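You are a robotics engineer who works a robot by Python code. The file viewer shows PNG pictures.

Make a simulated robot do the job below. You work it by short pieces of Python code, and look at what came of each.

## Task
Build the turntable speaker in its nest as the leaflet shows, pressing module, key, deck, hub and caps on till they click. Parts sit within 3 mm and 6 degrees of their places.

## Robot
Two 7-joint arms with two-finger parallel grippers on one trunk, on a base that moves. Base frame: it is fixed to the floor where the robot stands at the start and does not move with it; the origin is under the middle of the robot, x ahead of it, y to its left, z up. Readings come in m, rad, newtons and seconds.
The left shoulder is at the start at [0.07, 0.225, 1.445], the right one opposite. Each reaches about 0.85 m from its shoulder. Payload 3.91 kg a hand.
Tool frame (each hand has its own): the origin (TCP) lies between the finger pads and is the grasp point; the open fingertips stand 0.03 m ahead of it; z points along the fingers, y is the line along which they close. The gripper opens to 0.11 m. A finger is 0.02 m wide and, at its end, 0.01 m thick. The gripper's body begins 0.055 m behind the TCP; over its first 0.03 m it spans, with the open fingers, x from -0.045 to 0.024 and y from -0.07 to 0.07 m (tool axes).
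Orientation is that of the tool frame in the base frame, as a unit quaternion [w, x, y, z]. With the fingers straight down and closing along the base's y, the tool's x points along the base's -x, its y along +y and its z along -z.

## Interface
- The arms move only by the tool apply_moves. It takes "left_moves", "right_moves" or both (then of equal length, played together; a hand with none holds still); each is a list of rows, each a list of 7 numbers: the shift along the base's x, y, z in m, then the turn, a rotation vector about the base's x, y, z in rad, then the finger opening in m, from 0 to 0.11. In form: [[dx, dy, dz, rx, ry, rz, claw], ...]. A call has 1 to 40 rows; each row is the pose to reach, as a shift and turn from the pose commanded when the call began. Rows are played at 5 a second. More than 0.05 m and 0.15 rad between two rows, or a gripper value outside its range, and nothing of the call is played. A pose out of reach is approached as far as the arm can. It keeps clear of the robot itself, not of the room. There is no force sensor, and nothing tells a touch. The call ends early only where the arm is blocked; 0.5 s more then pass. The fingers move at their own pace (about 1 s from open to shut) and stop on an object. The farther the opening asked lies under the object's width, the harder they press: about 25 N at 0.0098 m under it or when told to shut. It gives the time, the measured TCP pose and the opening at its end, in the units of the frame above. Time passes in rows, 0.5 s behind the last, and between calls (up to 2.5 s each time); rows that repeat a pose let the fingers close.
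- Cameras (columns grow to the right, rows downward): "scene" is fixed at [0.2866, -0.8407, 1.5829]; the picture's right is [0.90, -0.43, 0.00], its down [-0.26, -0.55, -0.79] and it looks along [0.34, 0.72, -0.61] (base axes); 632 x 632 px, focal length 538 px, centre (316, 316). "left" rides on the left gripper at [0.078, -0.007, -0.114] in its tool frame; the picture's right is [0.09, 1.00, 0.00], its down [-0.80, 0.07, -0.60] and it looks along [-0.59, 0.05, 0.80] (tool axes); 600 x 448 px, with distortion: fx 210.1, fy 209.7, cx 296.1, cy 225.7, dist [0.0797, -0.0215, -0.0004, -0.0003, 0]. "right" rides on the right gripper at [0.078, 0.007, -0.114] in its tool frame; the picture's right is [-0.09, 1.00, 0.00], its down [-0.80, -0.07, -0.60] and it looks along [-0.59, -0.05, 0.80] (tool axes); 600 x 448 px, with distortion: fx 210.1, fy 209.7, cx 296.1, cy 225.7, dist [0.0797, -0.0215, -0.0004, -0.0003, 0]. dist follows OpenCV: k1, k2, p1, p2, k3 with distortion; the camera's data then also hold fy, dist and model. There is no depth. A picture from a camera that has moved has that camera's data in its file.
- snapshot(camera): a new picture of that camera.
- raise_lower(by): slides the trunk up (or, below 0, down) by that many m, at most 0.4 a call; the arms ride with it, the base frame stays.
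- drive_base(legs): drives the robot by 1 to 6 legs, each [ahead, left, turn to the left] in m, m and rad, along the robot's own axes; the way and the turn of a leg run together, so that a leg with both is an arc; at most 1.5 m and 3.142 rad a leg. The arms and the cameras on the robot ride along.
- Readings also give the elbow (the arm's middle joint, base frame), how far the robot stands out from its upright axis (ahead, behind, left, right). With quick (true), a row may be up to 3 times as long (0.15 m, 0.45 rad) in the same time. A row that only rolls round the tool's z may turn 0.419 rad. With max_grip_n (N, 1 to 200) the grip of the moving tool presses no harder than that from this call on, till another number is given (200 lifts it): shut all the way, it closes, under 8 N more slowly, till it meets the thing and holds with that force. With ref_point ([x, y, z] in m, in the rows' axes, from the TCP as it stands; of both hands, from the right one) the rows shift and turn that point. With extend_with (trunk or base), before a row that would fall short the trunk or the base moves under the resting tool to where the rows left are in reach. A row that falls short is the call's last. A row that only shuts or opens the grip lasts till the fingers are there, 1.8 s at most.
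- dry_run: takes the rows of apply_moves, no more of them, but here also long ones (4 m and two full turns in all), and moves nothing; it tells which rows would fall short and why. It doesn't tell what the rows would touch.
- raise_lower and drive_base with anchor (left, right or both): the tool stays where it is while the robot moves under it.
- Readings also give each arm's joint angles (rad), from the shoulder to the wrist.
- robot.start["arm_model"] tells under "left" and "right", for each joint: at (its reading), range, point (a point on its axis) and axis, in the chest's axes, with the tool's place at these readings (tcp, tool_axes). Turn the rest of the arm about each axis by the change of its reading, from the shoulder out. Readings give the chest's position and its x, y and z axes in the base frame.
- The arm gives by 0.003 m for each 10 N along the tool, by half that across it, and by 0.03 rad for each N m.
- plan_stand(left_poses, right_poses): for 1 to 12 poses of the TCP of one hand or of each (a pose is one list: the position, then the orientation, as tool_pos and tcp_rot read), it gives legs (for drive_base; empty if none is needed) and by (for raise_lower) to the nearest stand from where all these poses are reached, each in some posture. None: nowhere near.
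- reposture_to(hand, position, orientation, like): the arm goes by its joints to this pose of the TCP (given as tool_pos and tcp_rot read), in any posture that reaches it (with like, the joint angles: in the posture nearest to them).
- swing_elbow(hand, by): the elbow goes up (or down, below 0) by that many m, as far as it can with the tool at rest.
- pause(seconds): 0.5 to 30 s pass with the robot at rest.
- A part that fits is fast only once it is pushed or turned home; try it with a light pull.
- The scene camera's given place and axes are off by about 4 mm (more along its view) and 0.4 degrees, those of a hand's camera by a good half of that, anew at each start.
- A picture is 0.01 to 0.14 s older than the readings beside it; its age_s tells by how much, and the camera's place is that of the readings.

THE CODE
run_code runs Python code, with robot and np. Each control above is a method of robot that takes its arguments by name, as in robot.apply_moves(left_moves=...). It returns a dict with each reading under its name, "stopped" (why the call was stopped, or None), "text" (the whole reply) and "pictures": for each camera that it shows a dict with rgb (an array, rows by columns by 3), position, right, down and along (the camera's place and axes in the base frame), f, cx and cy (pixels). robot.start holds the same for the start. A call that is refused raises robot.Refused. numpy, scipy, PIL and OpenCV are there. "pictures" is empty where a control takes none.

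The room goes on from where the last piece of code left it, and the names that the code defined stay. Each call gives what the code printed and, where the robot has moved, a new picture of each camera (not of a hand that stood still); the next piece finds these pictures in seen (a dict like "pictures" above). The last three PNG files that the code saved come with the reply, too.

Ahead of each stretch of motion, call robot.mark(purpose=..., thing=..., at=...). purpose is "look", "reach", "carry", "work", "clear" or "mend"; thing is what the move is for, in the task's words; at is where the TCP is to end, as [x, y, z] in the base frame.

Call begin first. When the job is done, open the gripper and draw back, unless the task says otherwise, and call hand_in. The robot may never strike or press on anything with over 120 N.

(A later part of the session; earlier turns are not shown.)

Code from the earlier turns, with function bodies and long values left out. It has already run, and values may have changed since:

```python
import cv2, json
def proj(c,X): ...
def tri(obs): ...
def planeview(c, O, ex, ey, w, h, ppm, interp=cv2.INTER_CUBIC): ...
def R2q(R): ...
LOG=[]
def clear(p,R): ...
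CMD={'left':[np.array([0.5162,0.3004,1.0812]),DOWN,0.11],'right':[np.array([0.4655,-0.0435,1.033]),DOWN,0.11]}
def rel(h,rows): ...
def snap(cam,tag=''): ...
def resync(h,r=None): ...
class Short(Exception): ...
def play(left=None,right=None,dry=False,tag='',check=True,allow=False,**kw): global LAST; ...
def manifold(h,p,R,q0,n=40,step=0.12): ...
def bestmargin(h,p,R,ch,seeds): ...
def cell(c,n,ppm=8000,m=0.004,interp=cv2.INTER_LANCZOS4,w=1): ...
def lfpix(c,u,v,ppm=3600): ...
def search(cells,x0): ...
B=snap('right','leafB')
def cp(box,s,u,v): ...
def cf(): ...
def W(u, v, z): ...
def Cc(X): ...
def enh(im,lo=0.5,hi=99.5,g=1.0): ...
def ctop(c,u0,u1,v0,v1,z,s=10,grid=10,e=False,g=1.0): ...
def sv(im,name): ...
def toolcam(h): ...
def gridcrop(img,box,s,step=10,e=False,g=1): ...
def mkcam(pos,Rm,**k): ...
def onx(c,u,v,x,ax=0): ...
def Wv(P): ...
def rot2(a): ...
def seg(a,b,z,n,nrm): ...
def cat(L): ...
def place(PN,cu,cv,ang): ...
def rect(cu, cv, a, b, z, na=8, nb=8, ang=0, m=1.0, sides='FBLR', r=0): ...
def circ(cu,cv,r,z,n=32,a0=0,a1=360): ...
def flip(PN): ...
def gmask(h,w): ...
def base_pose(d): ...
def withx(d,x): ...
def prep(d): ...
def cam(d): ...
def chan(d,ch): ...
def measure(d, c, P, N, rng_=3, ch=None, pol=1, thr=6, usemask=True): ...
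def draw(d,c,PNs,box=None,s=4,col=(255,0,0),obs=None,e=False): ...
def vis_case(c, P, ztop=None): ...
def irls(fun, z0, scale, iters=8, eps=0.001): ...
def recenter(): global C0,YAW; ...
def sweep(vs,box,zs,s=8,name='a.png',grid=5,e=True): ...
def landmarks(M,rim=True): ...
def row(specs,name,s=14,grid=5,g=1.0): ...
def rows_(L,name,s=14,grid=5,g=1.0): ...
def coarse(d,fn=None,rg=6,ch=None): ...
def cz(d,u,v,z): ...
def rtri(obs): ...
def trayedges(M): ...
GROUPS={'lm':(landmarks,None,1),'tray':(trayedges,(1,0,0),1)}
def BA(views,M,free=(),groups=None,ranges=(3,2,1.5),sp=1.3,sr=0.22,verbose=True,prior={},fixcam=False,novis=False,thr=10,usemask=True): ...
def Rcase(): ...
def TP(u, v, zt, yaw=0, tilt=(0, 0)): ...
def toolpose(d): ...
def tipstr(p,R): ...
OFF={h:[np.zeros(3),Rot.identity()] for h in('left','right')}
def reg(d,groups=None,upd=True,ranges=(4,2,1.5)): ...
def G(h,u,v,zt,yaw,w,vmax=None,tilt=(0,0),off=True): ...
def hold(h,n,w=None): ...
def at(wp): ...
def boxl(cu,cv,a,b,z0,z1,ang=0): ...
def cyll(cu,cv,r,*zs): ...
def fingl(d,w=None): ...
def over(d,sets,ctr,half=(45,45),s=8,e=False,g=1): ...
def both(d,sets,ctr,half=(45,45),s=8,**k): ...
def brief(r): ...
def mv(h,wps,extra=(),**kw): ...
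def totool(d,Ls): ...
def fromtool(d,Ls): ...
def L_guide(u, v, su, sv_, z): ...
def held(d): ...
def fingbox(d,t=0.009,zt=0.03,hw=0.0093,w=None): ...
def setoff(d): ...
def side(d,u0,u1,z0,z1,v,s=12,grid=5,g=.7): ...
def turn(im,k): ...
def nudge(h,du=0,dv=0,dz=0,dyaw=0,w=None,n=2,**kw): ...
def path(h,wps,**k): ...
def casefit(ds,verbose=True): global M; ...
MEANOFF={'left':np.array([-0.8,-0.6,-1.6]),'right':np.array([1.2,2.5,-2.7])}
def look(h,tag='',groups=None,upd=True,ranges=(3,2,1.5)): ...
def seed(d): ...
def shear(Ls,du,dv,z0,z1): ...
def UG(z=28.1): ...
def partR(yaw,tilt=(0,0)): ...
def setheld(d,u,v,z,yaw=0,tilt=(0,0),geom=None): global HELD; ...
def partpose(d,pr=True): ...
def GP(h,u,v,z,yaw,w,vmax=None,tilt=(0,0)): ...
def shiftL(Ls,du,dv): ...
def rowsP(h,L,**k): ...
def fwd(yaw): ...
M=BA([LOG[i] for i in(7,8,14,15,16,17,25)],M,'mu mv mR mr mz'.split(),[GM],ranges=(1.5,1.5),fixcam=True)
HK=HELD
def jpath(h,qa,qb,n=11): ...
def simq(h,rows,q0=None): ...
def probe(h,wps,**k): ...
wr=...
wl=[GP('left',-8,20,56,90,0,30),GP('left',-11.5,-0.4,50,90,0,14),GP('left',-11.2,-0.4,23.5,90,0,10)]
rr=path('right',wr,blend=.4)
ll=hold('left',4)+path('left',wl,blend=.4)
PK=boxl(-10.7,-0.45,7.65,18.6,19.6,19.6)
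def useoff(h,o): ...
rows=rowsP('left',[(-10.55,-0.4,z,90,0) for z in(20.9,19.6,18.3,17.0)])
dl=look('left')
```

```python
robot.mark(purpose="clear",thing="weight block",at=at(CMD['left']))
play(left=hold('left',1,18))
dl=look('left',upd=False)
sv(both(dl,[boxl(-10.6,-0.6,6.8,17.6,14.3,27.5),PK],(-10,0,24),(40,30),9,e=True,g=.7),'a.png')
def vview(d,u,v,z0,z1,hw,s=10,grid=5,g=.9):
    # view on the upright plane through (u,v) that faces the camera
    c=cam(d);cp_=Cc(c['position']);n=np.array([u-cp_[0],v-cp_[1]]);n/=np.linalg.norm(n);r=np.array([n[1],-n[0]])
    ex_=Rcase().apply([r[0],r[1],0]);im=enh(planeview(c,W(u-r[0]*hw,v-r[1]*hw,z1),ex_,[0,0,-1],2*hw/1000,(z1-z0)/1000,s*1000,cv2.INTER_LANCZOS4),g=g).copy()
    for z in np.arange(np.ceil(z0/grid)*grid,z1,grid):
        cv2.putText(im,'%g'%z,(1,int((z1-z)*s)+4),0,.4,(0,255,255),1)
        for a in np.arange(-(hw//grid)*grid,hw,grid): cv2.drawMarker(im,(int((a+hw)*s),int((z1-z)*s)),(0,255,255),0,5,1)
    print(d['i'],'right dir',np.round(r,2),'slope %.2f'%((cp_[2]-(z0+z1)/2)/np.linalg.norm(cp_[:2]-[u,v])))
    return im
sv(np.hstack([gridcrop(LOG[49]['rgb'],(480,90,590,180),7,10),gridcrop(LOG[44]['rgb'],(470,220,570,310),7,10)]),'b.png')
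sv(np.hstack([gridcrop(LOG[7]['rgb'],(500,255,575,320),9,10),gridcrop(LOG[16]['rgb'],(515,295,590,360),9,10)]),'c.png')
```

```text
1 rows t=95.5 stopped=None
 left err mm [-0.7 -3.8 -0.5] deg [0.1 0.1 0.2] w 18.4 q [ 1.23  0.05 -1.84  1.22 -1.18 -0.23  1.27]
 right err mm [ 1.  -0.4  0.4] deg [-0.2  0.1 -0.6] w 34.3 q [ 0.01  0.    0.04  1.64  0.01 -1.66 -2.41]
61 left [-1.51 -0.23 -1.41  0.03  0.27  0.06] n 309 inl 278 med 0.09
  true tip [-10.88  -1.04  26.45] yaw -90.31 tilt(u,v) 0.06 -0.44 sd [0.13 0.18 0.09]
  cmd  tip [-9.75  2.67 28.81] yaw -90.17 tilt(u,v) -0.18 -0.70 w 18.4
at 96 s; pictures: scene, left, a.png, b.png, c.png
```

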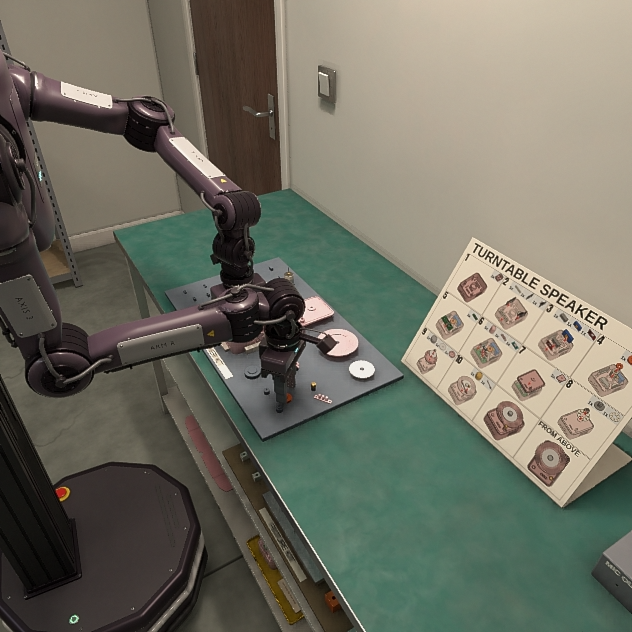

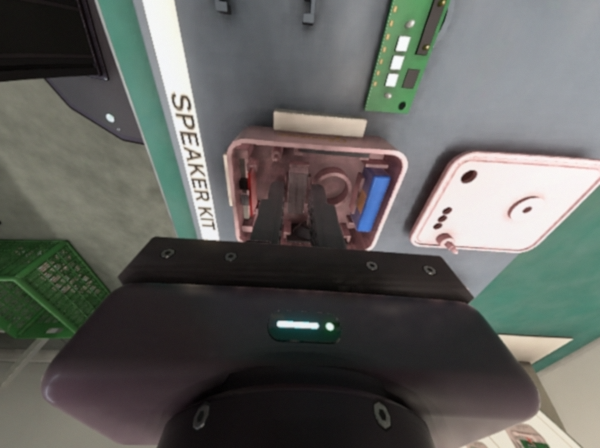

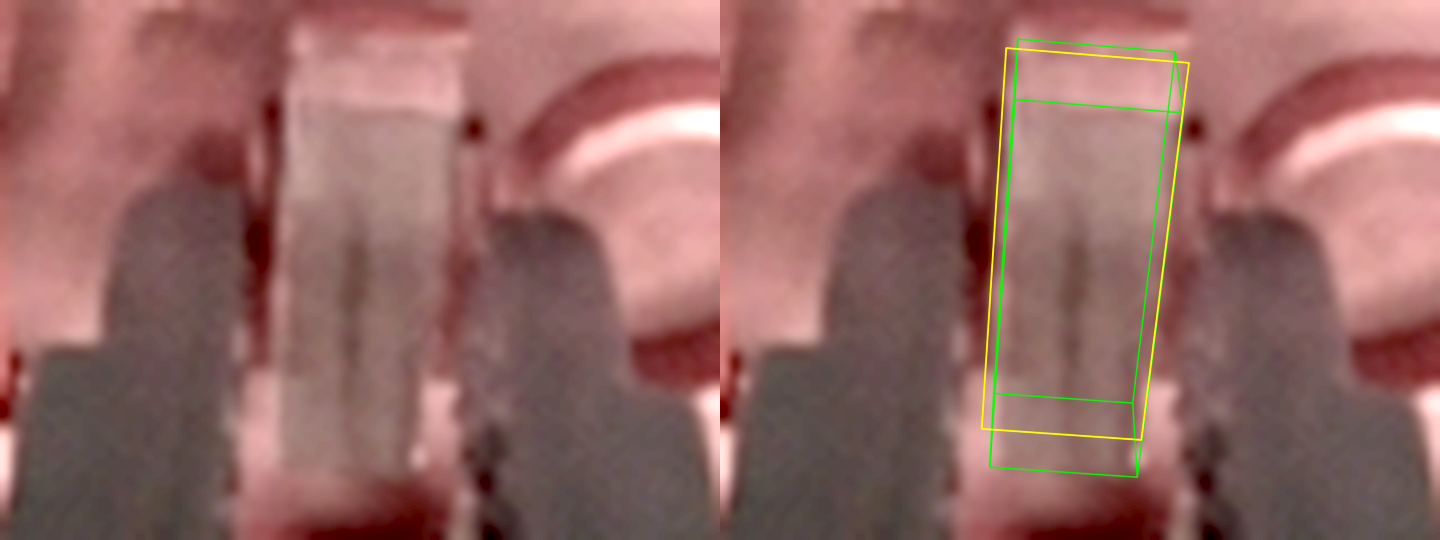

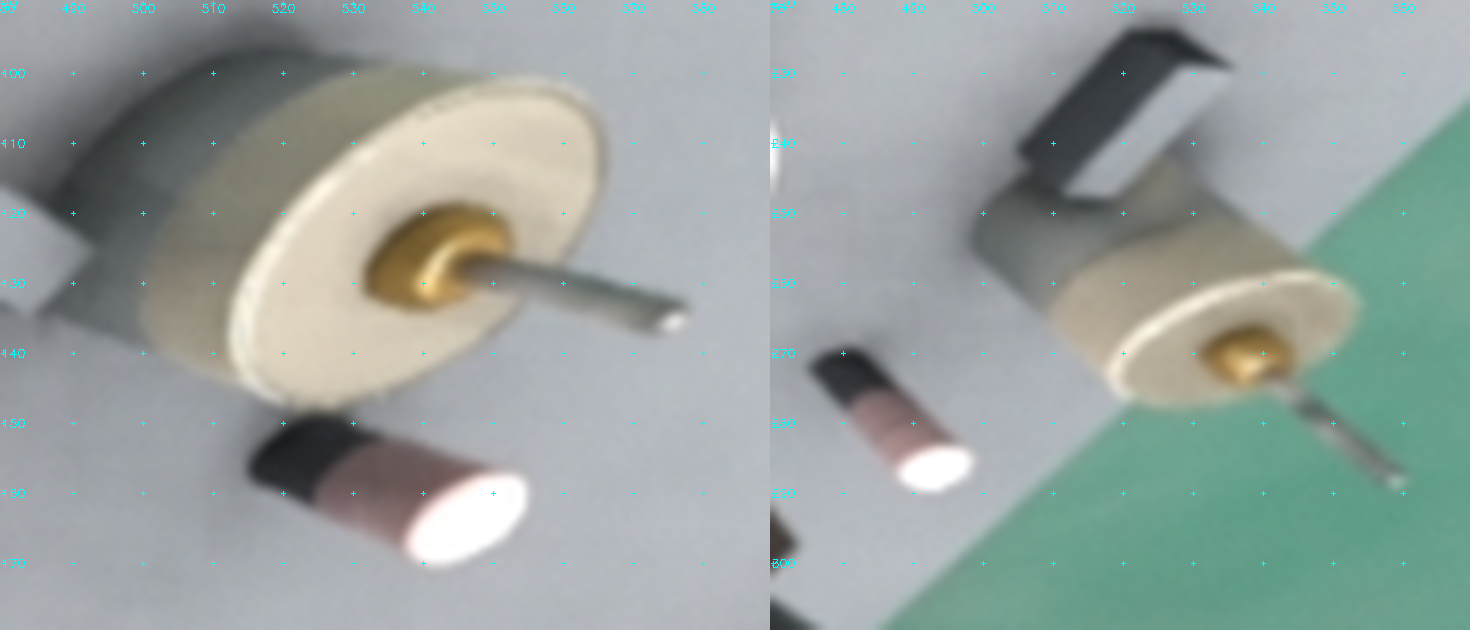

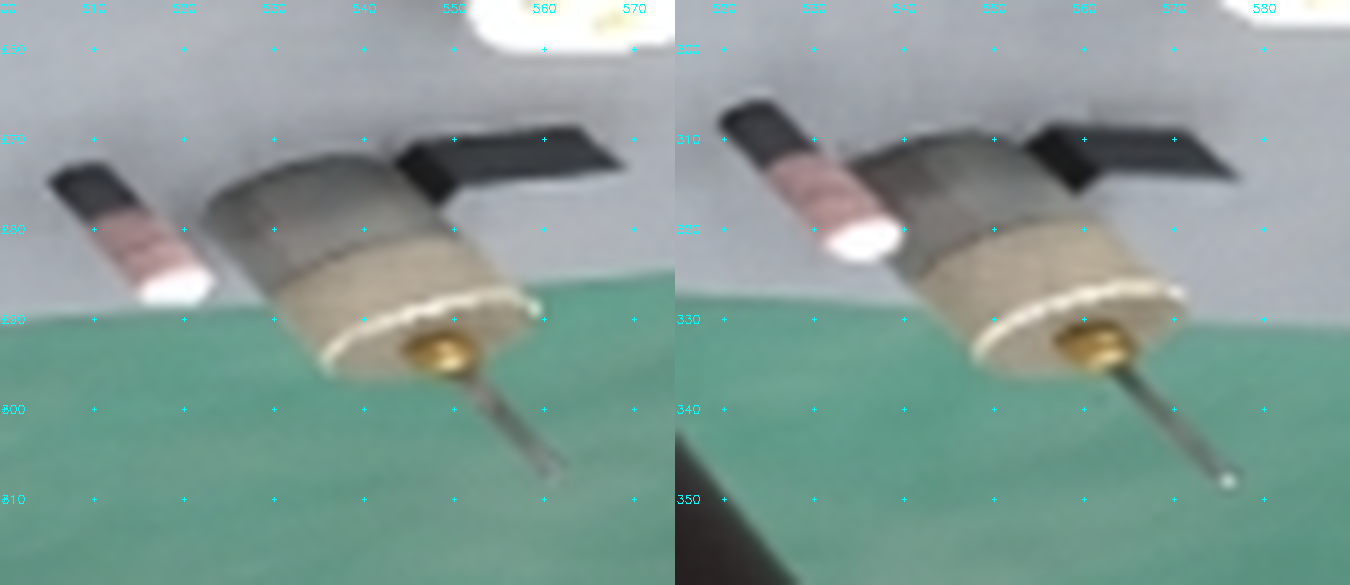

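```python
import inspect
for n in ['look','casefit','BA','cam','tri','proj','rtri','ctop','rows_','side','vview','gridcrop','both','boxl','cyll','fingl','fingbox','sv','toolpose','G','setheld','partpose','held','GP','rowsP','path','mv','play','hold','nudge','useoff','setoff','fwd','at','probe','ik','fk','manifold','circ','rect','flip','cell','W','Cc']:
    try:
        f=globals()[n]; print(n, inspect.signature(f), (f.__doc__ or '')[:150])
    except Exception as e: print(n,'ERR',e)
print(len(LOG), GROUPS.keys())
print(M)
print(CMD, OFF, MEANOFF)
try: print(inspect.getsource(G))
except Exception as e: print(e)
sv(cell(B,5,7500,w=2),'a.png')
```

```text
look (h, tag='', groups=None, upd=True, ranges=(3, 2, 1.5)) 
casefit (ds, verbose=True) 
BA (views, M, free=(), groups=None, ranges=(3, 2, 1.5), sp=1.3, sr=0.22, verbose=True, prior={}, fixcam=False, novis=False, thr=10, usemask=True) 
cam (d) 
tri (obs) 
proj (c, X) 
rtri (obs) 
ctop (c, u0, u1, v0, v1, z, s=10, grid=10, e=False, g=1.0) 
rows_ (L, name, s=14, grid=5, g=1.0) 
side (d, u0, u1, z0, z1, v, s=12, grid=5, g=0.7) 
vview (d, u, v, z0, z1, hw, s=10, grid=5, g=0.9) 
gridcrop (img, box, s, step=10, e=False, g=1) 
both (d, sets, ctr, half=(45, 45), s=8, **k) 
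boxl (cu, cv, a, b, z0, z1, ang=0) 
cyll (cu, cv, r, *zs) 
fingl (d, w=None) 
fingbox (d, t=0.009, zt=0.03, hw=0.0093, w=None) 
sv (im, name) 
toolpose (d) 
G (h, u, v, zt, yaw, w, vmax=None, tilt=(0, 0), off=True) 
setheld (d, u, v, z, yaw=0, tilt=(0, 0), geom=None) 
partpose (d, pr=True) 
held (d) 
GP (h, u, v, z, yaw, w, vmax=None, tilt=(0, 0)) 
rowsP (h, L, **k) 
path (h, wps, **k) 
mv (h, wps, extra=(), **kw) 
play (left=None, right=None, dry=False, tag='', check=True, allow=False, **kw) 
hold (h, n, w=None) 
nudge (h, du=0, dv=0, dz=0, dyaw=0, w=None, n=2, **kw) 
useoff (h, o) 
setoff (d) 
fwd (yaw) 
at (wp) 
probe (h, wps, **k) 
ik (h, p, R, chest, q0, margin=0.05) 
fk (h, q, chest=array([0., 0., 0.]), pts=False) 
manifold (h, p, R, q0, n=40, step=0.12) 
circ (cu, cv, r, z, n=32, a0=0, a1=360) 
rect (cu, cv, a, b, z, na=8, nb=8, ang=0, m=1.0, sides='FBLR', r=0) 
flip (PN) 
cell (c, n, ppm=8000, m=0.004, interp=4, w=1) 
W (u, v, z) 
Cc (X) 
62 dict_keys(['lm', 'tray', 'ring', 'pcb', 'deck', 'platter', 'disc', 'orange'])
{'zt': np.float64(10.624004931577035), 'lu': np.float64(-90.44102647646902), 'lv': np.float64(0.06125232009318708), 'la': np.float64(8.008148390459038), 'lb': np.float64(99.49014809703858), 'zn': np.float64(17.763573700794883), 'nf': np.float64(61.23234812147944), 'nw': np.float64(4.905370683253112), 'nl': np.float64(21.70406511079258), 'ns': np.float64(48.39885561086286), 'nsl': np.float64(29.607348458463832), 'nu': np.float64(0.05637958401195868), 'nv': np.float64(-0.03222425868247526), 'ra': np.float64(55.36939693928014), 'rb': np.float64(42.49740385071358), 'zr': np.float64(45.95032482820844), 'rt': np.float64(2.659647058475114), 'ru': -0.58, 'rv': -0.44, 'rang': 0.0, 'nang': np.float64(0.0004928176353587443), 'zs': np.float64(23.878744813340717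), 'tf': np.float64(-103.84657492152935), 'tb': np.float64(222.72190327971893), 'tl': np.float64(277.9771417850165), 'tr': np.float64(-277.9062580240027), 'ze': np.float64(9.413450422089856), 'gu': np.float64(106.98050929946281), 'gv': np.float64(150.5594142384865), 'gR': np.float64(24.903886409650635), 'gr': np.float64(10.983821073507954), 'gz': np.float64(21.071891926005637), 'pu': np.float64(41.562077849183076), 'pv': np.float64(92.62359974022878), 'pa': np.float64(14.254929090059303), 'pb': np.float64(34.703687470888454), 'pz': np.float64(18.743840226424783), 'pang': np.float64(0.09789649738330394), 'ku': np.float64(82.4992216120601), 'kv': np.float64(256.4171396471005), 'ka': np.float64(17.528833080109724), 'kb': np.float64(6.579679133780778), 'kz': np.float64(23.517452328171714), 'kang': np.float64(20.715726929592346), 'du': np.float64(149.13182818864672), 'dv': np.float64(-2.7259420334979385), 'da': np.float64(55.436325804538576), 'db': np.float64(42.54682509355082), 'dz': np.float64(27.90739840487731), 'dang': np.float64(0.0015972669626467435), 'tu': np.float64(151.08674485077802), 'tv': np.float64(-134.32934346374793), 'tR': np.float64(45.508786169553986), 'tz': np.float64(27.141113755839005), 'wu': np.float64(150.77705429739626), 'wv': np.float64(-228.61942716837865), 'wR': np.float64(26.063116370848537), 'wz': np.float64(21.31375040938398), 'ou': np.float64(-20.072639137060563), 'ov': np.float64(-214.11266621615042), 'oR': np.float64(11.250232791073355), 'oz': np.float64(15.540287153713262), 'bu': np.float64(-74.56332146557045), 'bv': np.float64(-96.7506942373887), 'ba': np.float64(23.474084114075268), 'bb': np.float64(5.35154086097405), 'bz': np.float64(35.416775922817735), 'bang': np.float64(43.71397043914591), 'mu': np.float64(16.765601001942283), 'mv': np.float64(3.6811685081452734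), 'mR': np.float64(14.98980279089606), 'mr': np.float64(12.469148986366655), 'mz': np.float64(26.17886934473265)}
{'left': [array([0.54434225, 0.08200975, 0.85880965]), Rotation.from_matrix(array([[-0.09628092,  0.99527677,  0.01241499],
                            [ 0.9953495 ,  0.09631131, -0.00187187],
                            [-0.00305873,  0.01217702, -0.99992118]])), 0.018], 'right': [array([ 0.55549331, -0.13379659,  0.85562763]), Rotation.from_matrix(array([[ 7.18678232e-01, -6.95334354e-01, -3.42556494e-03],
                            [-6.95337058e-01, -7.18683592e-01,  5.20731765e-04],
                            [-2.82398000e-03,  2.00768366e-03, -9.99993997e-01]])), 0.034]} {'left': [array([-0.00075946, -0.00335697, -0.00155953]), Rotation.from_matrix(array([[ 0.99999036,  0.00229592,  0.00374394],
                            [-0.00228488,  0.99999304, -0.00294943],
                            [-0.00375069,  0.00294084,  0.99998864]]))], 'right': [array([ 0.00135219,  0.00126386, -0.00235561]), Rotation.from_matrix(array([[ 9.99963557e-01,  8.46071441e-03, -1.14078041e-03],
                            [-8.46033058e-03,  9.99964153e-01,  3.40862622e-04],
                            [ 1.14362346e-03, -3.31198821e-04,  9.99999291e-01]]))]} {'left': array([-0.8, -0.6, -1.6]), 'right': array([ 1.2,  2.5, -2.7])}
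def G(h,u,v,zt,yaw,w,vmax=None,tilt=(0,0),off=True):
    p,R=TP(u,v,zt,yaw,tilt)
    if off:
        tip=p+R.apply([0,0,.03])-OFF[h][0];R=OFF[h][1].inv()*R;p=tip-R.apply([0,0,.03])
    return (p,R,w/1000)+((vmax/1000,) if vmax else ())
at 96 s; pictures: a.png
```

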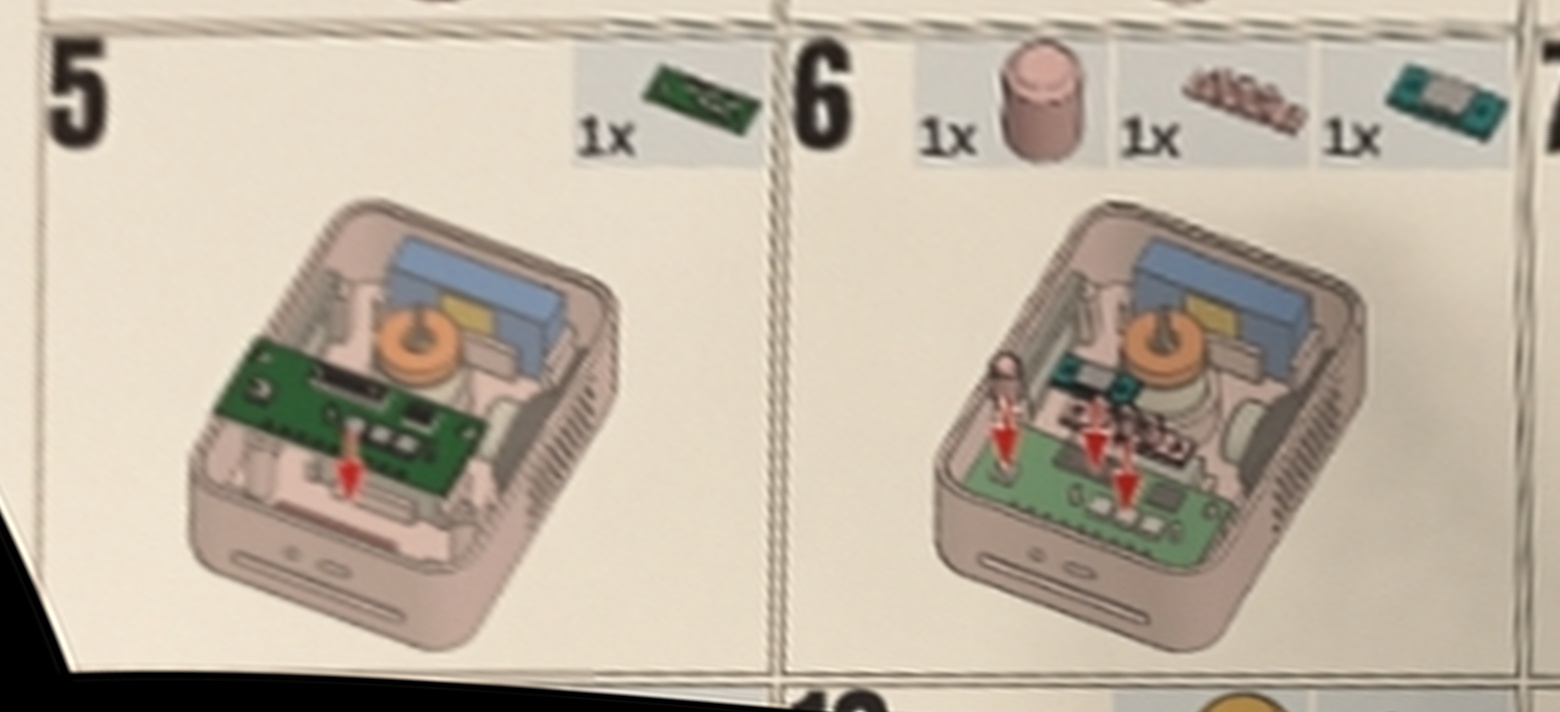

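```python
print(GROUPS)
sv(cell(B,3,7500,w=2),'a.png')
```

```text
{'lm': (<function landmarks at 0x7f009d3f5e40>, None, 1), 'tray': (<function trayedges at 0x7f009d3f6340>, (1, 0, 0), 1), 'ring': (<function <lambda> at 0x7f009d43f740>, None, 1), 'pcb': (<function <lambda> at 0x7f009d43f7e0>, (-1, 1, 0), 1), 'deck': (<function <lambda> at 0x7f009d43f600>, (1, 0, 0), 1), 'platter': (<function <lambda> at 0x7f009d43f6a0>, None, 1), 'disc': (<function <lambda> at 0x7f009d43f920>, None, 1), 'orange': (<function <lambda> at 0x7f009d43eb60>, (1, 0, -0.5), 1)}
at 96 s; pictures: a.png
```

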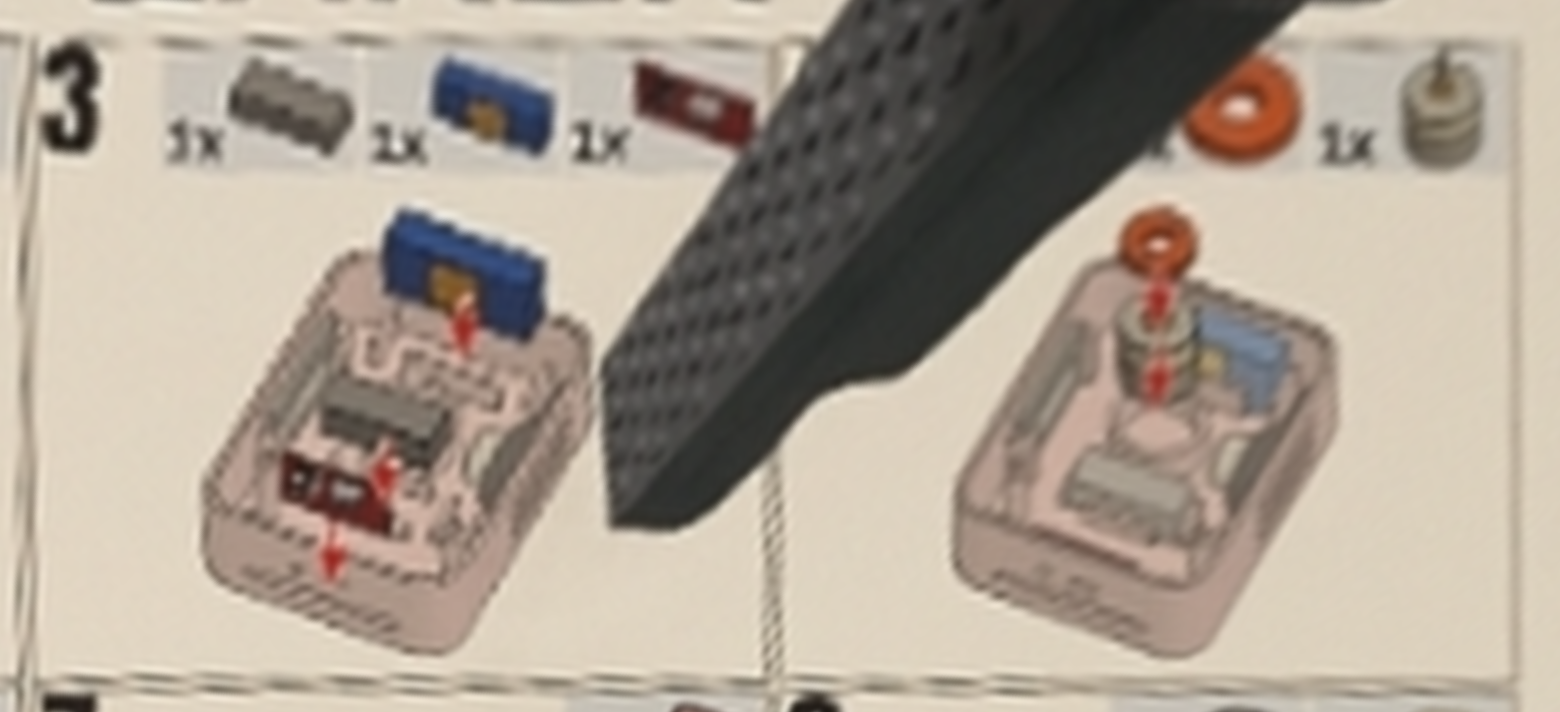

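```python
for d in LOG[40:]:
    print(d['i'],d['cam'],d.get('tag'),np.round(Cc(cam(d)['position']),0))
sv(np.hstack([gridcrop(LOG[49]['rgb'],(500,80,600,190),7),gridcrop(LOG[44]['rgb'],(470,220,600,330),7)]),'a.png')
```

```text
40 left  [-57.  78. 193.]
41 left  [-57.  79. 193.]
42 left  [-57.  79. 193.]
43 left  [-43. 278. 185.]
44 left  [-42. 280. 173.]
45 left  [ 37.   7. 198.]
46 left  [ 44.   5. 191.]
47 left  [ 44.   5. 180.]
48 left  [ 44.   5. 180.]
49 left  [152. 288. 175.]
50 right  [ -30. -156.  188.]
51 left  [152. 291. 167.]
52 right  [ -28. -156.  176.]
53 right  [116.  -6. 222.]
54 right  [120.  -9. 195.]
55 right  [121.  -8. 180.]
56 left  [ 10. 288. 214.]
57 left  [-21.  78. 181.]
58 right  [  27. -278.  168.]
59 left  [-17.  76. 177.]
60 left  [-19.  77. 174.]
61 left  [-19.  76. 173.]
at 96 s; pictures: a.png
```

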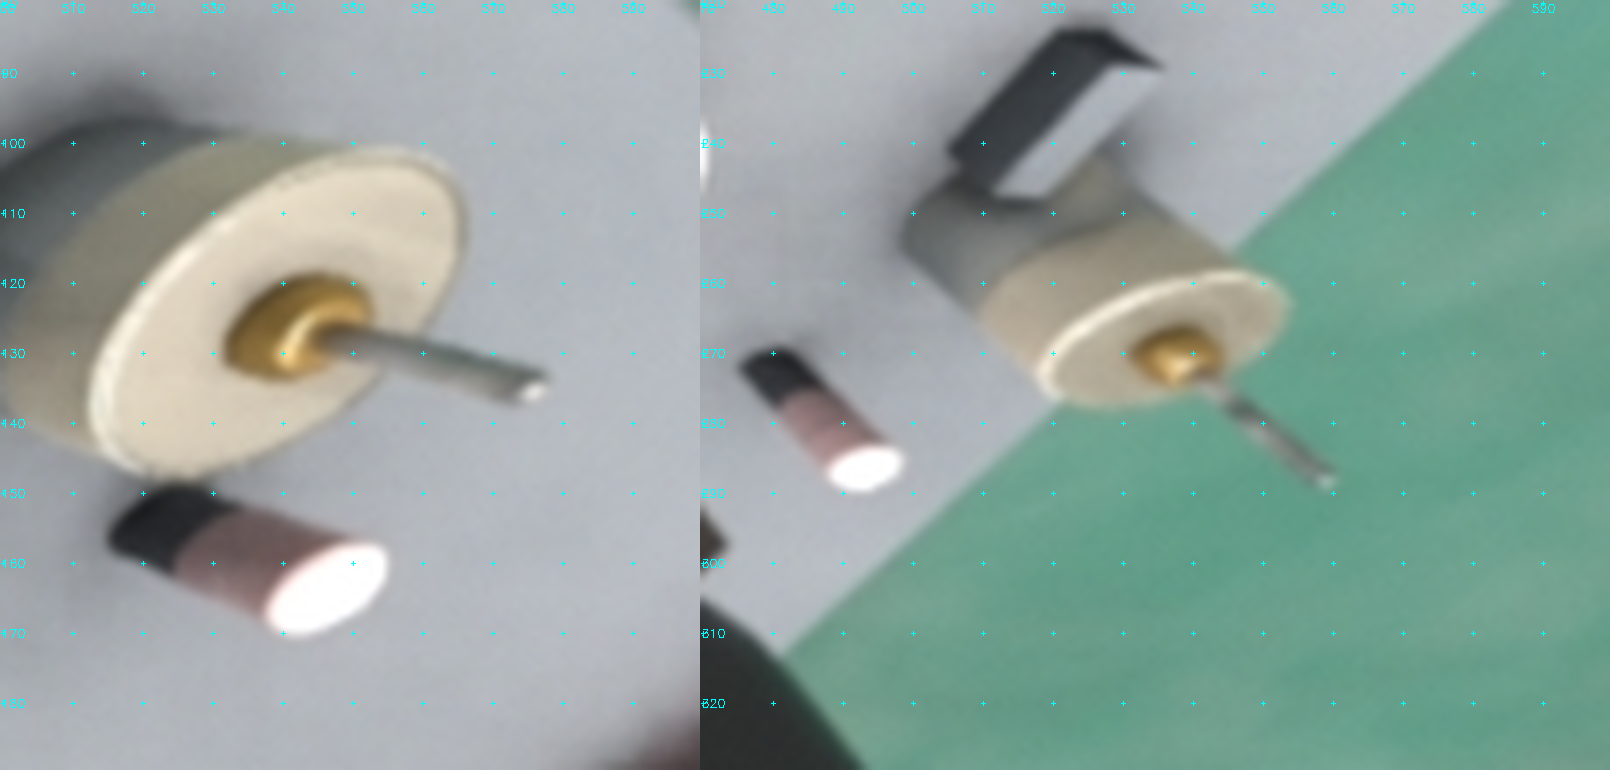

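```python
def T3(obs):
    X,e=tri([(cam(LOG[i]),x,y) for i,x,y in obs]);print(np.round(Cc(X),2),e);return Cc(X)
T3([(49,575.7,135.3),(44,558.8,288.2)])
T3([(49,575.7,135.3),(44,558.8,288.2),(16,576,348),(7,561,307)])
T3([(49,539,124),(44,535.5,268)])
T3([(49,546.3,163.7),(44,493,286.3)])
T3([(49,546.3,163.7),(44,493,286.3),(16,535.5,321.2),(7,519,286.2)])
for d in LOG:
    try:
        p=proj(cam(d),W(177,146,35))[0];print(d['i'],d['cam'],np.round(p),np.round(np.linalg.norm(Cc(cam(d)['position'])-[177,146,35])),end=' | ')
    except Exception as e: pass
```

```text
[184.89 149.1   56.57] [array([-0.1, -0. ]), array([0., 0.])]
[185.12 148.87  56.44] [array([ 0.4, -0.3]), array([-0.1,  0.1]), array([ 0.1, -0.1]), array([ 0., -0.])]
[185.68 149.08  34.78] [array([-0.1, -0. ]), array([0. , 0.1])]
[173.92 114.48  29.66] [array([-0.1, -0.1]), array([0. , 0.1])]
[174.13 114.29  29.58] [array([ 0.3, -0.3]), array([0.1, 0.1]), array([ 0.2, -0.2]), array([-0.1,  0. ])]
0 scene [286. 276.] 1380.0 | 1 right [461. 289.] 623.0 | 2 left [282. 262.] 524.0 | 3 scene [286. 272.] 1385.0 | 4 right [452. 257.] 529.0 | 5 left [261. 227.] 458.0 | 6 scene [286. 272.] 1385.0 | 7 right [548. 289.] 461.0 | 8 left [245. 301.] 337.0 | 9 scene [291. 277.] 1384.0 | 10 right [-10000. -10000.] 666.0 | 11 left [245. 300.] 336.0 | 12 right [-10000. -10000.] 627.0 | 13 right [-10000. -10000.] 638.0 | 14 right [ -4. 172.] 305.0 | 15 left [317. 326.] 334.0 | 16 right [562. 328.] 469.0 | 17 left [316. 338.] 325.0 | 18 left [367. 302.] 319.0 | 19 right [562. 327.] 469.0 | 20 left [368. 310.] 312.0 | 21 right [562. 327.] 469.0 | 22 left [368. 310.] 312.0 | 23 left [367. 310.] 312.0 | 24 right [562. 327.] 469.0 | 25 left [286. 319.] 310.0 | 26 left [287. 325.] 307.0 | 27 left [422. 294.] 341.0 | 28 right [562.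 327.] 469.0 | 29 left [432. 302.] 336.0 | 30 right [561. 327.] 469.0 | 31 left [432. 302.] 336.0 | 32 left [208. 332.] 336.0 | 33 left [203. 343.] 331.0 | 34 left [-10000. -10000.] 288.0 | 35 right [562. 327.] 469.0 | 36 left [-10000. -10000.] 290.0 | 37 left [-10000. -10000.] 290.0 | 38 left [-10000. -10000.] 290.0 | 39 left [-10000. -10000.] 290.0 | 40 left [-10000. -10000.] 291.0 | 41 left [-10000. -10000.] 291.0 | 42 left [-10000. -10000.] 291.0 | 43 left [515. 261.] 297.0 | 44 left [524. 270.] 291.0 | 45 left [-10000. -10000.] 256.0 | 46 left [-10000. -10000.] 249.0 | 47 left [-10000. -10000.] 242.0 | 48 left [-10000. -10000.] 242.0 | 49 left [527. 141.] 201.0 | 50 right [-103.  219.] 397.0 | 51 left [537. 148.] 198.0 | 52 right [-10000. -10000.] 391.0 | 53 right [ 14. -43.] 248.0 | 54 right [-10000. -10000.] 229.0 | 55 right [-10000. -10000.] 219.0 | 56 left [437. 244.] 283.0 | 57 left [-10000. -10000.] 255.0 | 58 right [-16. 339.] 469.0 | 59 left [-10000. -10000.] 250.0 | 60 left [-10000. -10000.] 250.0 | 61 left [-10000. -10000.] 250.0 |
at 96 s; pictures: none, as the robot has not moved
```

```python
M.update(xu=185.3,xv=149.05,xR=12,xz=34.8)
gm=(lambda m:[circ(m['xu'],m['xv'],m['xR'],m['xz'])],(1,0,-0.7),1,'novis')
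m=BA([LOG[i] for i in (49,51,44,43,56)],M,['xu','xv','xR','xz'],[gm],ranges=(2,1.5,1.5),fixcam=True,thr=4)
mot=lambda u,v,z0=10.4: cyll(u,v,12,z0,z0+24.4)+cyll(u,v,1,z0+46.1)+cyll(u,v,4,z0+24.4,z0+27)
ims=[both(LOG[i],[mot(185.3,149.05)],(185,149,30),(55,45),7) for i in (51,56)]
sv(np.vstack(ims),'a.png')
rows_([[(LOG[i],(150,220,100,200),21) for i in (56,44)]],'b.png',8,10)
```

```text
49 left  n 28 inl 16 med 0.29
51 left  n 30 inl 18 med 0.27
44 left  n 31 inl 26 med 0.27
43 left  n 30 inl 24 med 0.19
56 left  n 30 inl 28 med 0.08
xu=184.94(0.08) xv=149.08(0.12) xR=12.39(0.05) xz=35.43(0.11)
at 96 s; pictures: a.png, b.png
```

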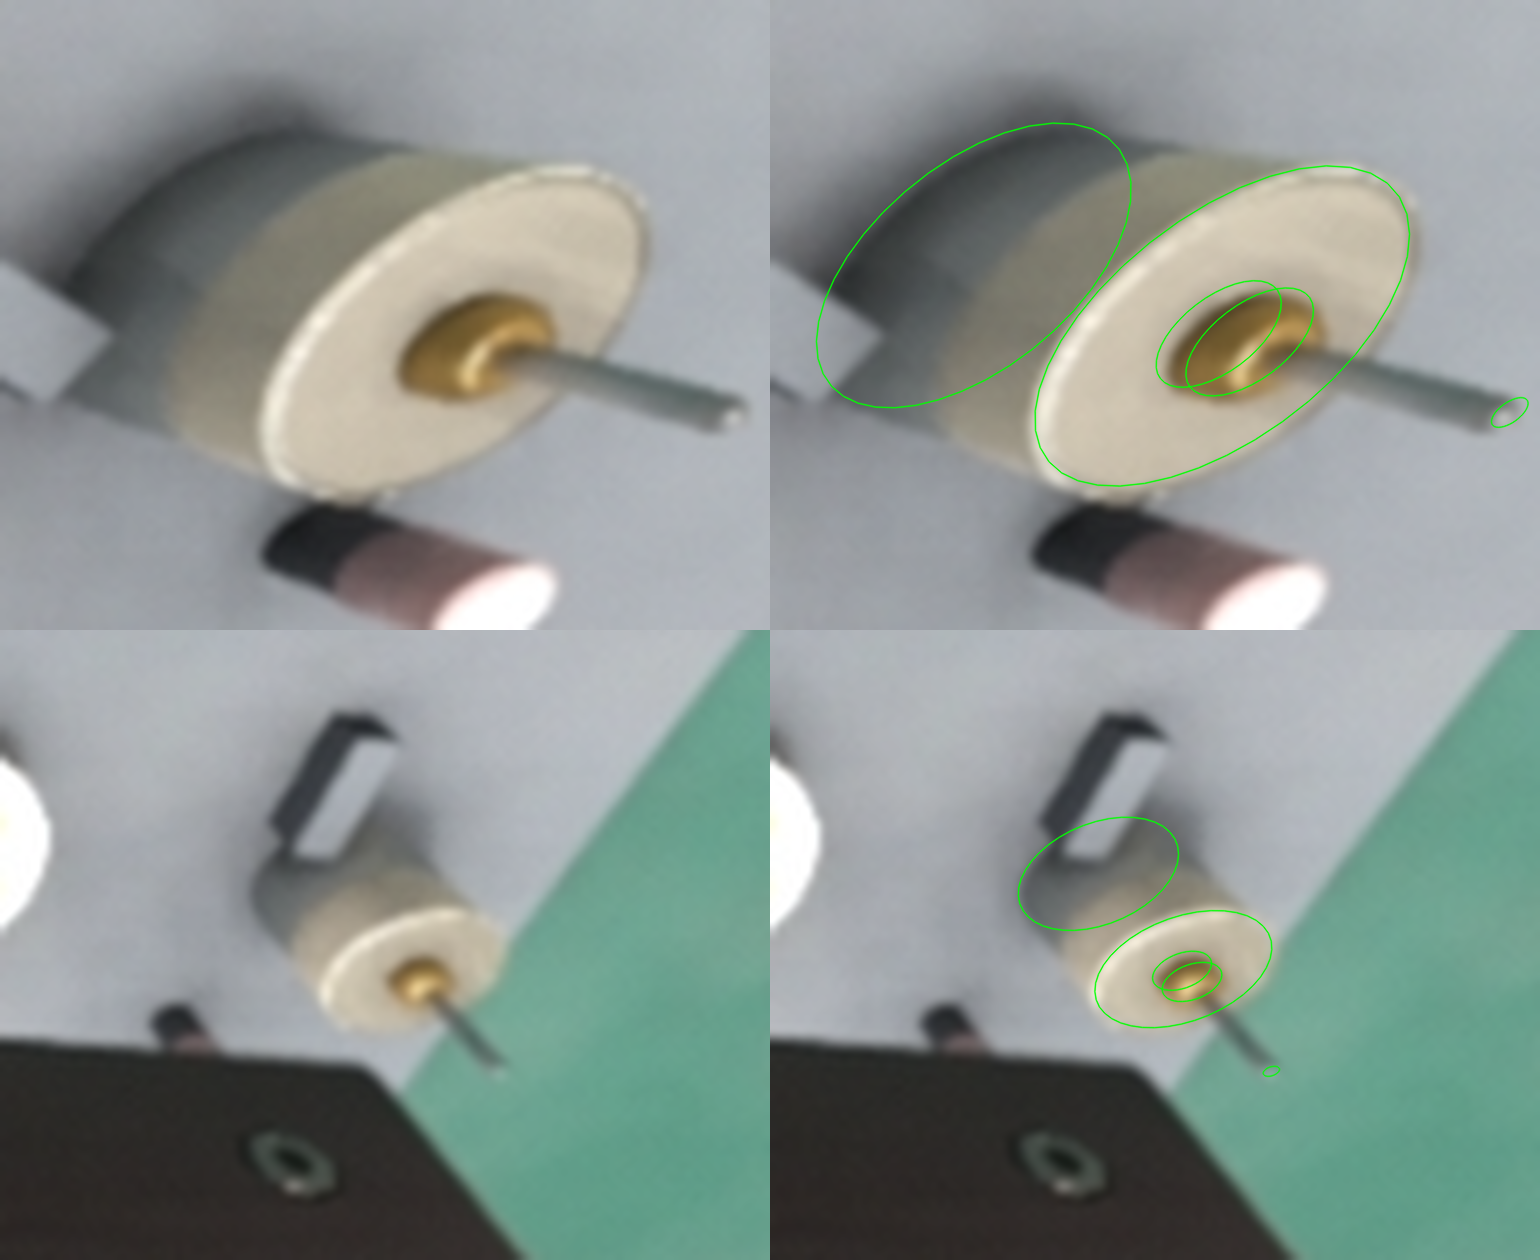

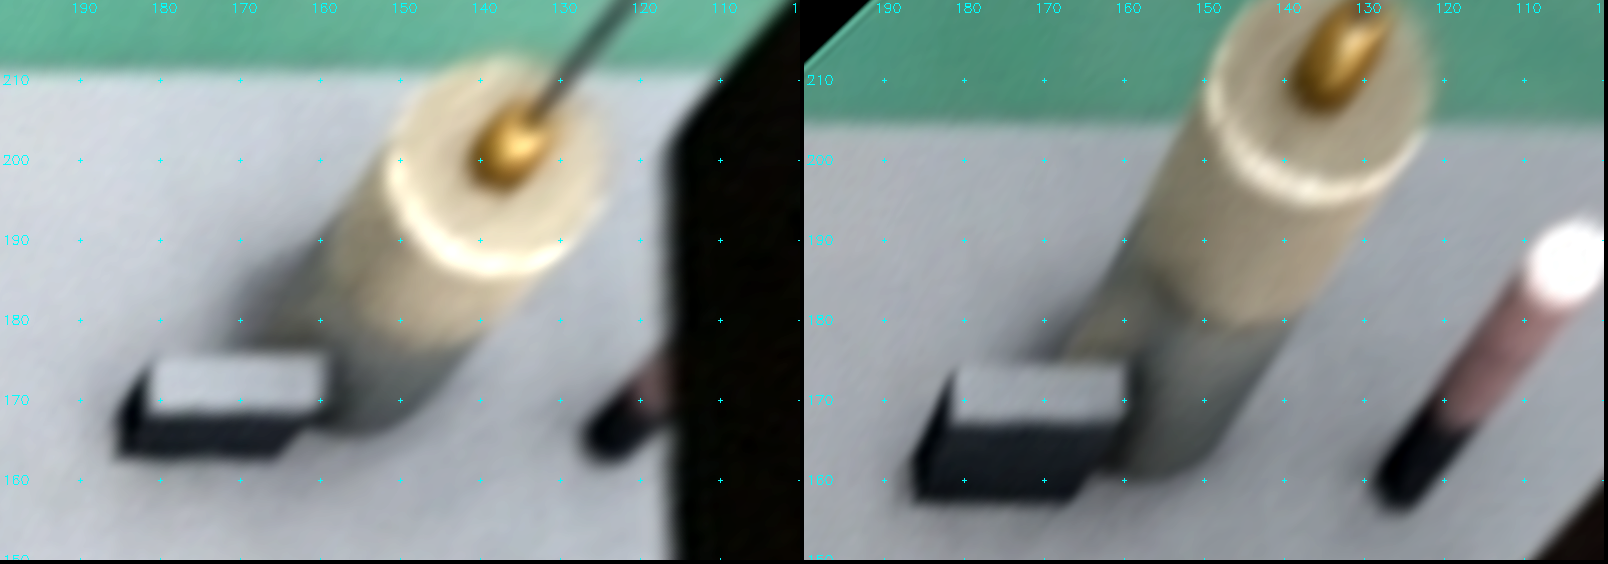

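```python
M.update({k:m[k] for k in ('xu','xv','xR','xz')})
rows_([[(LOG[i],(-15,58,-45,45),36) for i in (57,53)],[(LOG[i],(-15,58,-45,45),36) for i in (45,34)]],'a.png',9,5)
```

```text
at 96 s; pictures: a.png
```

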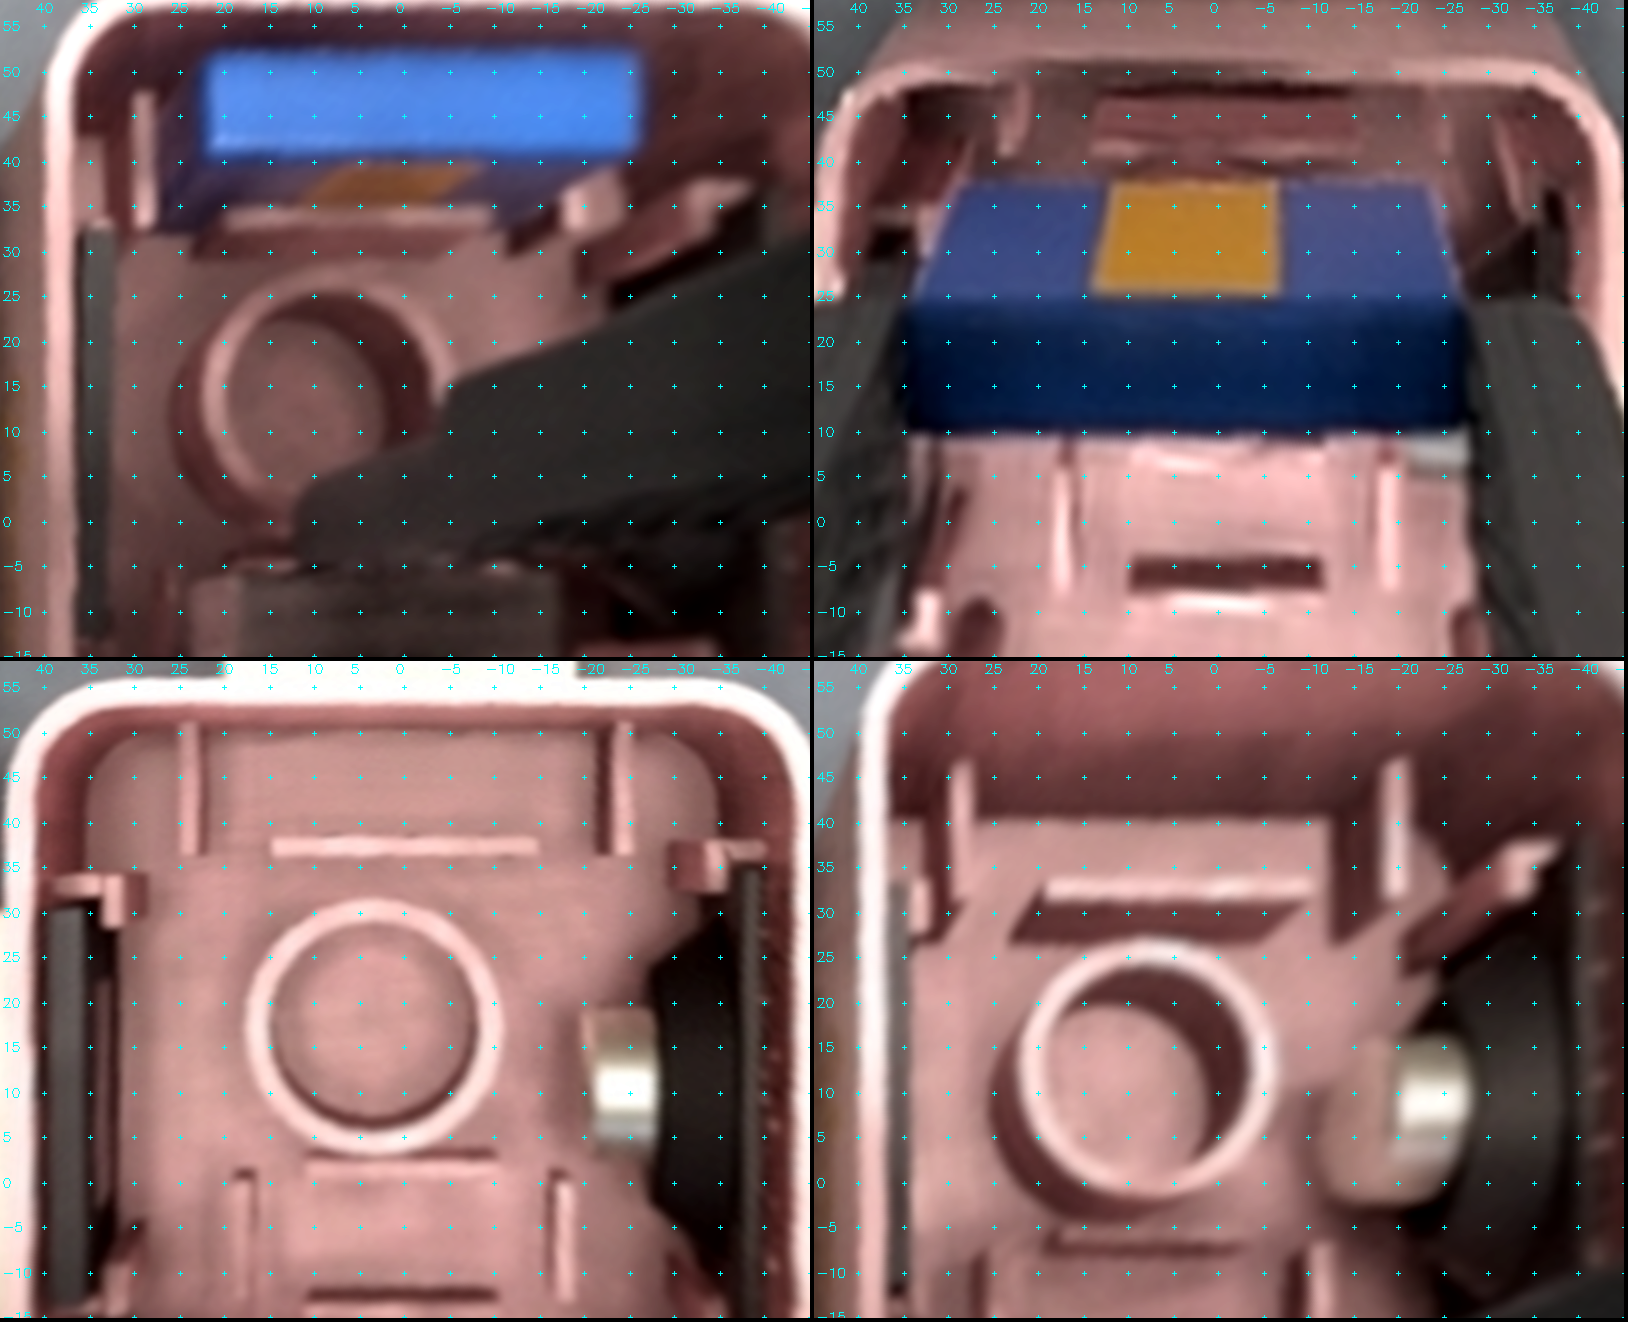

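```python
rows_([[(LOG[i],(-65,10,-255,-185),20) for i in (58,52)]],'a.png',10,5)
sv(LOG[58]['rgb'],'b.png')
print(np.round(Cc(cam(LOG[58])['position']),1))
```

```text
[  26.9 -278.1  167.9]
at 96 s; pictures: a.png, b.png
```

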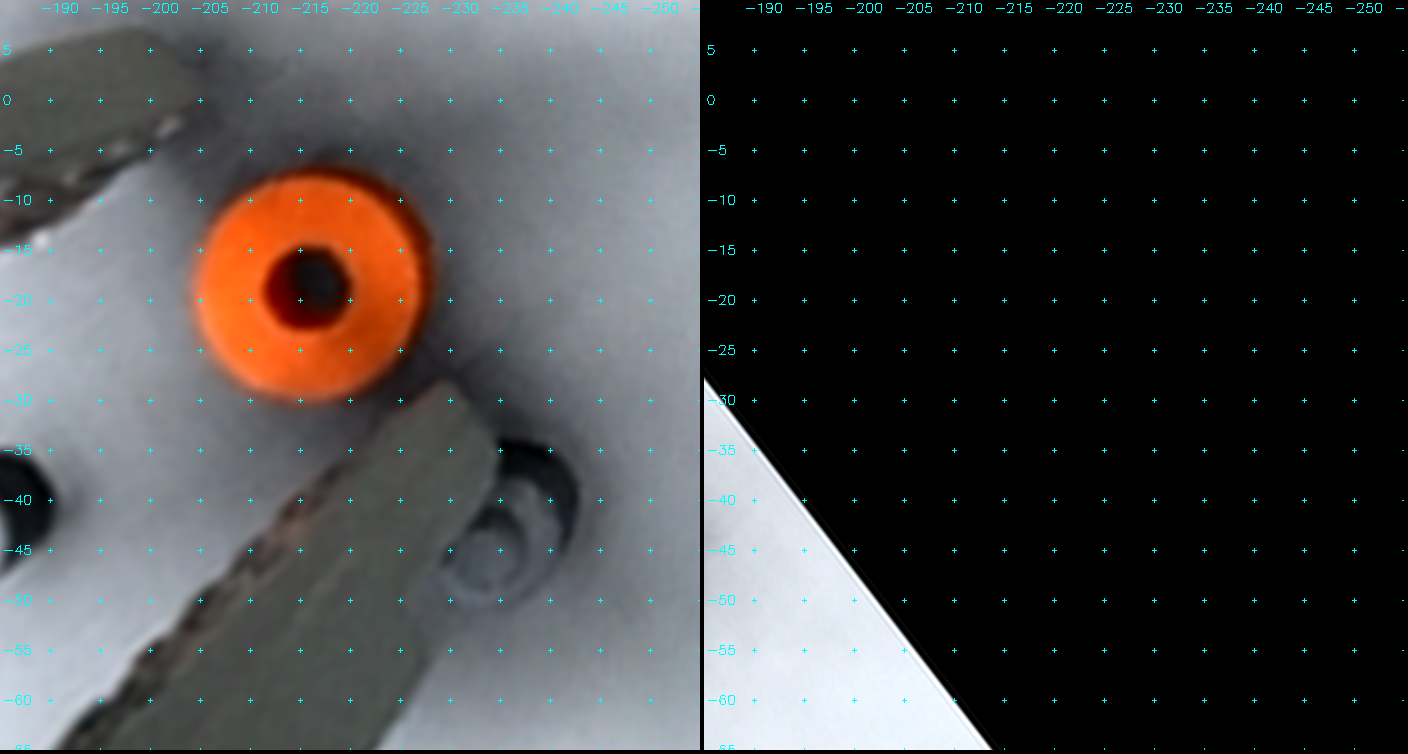

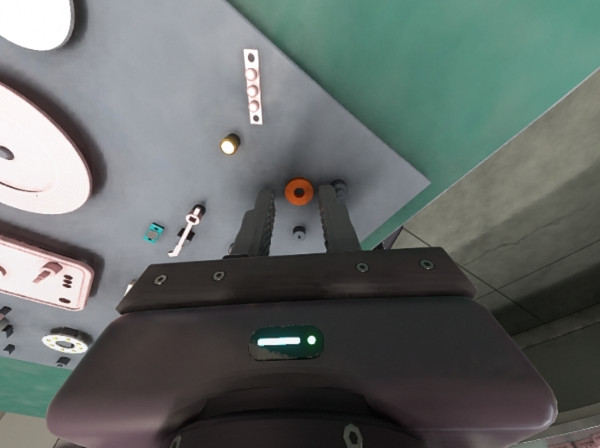

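```python
useoff('left',[-1.05,-3.3,-1.8])
wl=[G('left',-10.9,-1,58,-90,18,30),G('left',60,50,72,-112,26),G('left',178,143,68,-148,34),G('left',184.94,149.08,60,-150,34),G('left',184.94,149.08,42,-150,34,15)]
probe('left',wl)
probe('left',wl+[G('left',184.94,149.08,27,-150,34)])
probe('left',wl[:1]+[G('left',16,3,60,-150,34),G('left',16,3,30,-150,34)])
for y in (172,85,130):
    probe('right',[G('right',-20.07,-214.11,23,y,30),G('right',-20.07,-214.11,11.5,y,30),G('right',-20.07,-214.11,70,y,30),G('right',16,3,70,y,30),G('right',16,3,40,y,30)])
```

```text
ok [ 1.35 -0.01 -2.25  0.48 -1.    0.46 -0.24]
ok [ 1.3  -0.06 -2.31  0.38 -0.97  0.52 -0.24]
ok [ 1.37 -0.01 -2.05  1.15 -1.05 -0.    0.27]
fail the arm would meet the other arm tip [  3.31 -65.66  72.35] yaw 172.48 tilt(u,v) 0.03 0.06 [ 0.11 -0.08 -0.23  1.65 -0.25 -1.78 -2.62]
fail the arm would meet the other arm tip [  2.87 -68.3   72.35] yaw 85.48 tilt(u,v) 0.03 0.06 [ 0.15  0.03 -0.45  1.64  0.43 -1.79 -1.57]
fail the arm would meet the other arm tip [  4.12 -60.77  72.34] yaw 130.48 tilt(u,v) 0.03 0.06 [ 0.12 -0.03 -0.35  1.65  0.08 -1.78 -2.1 ]
at 96 s; pictures: scene
```

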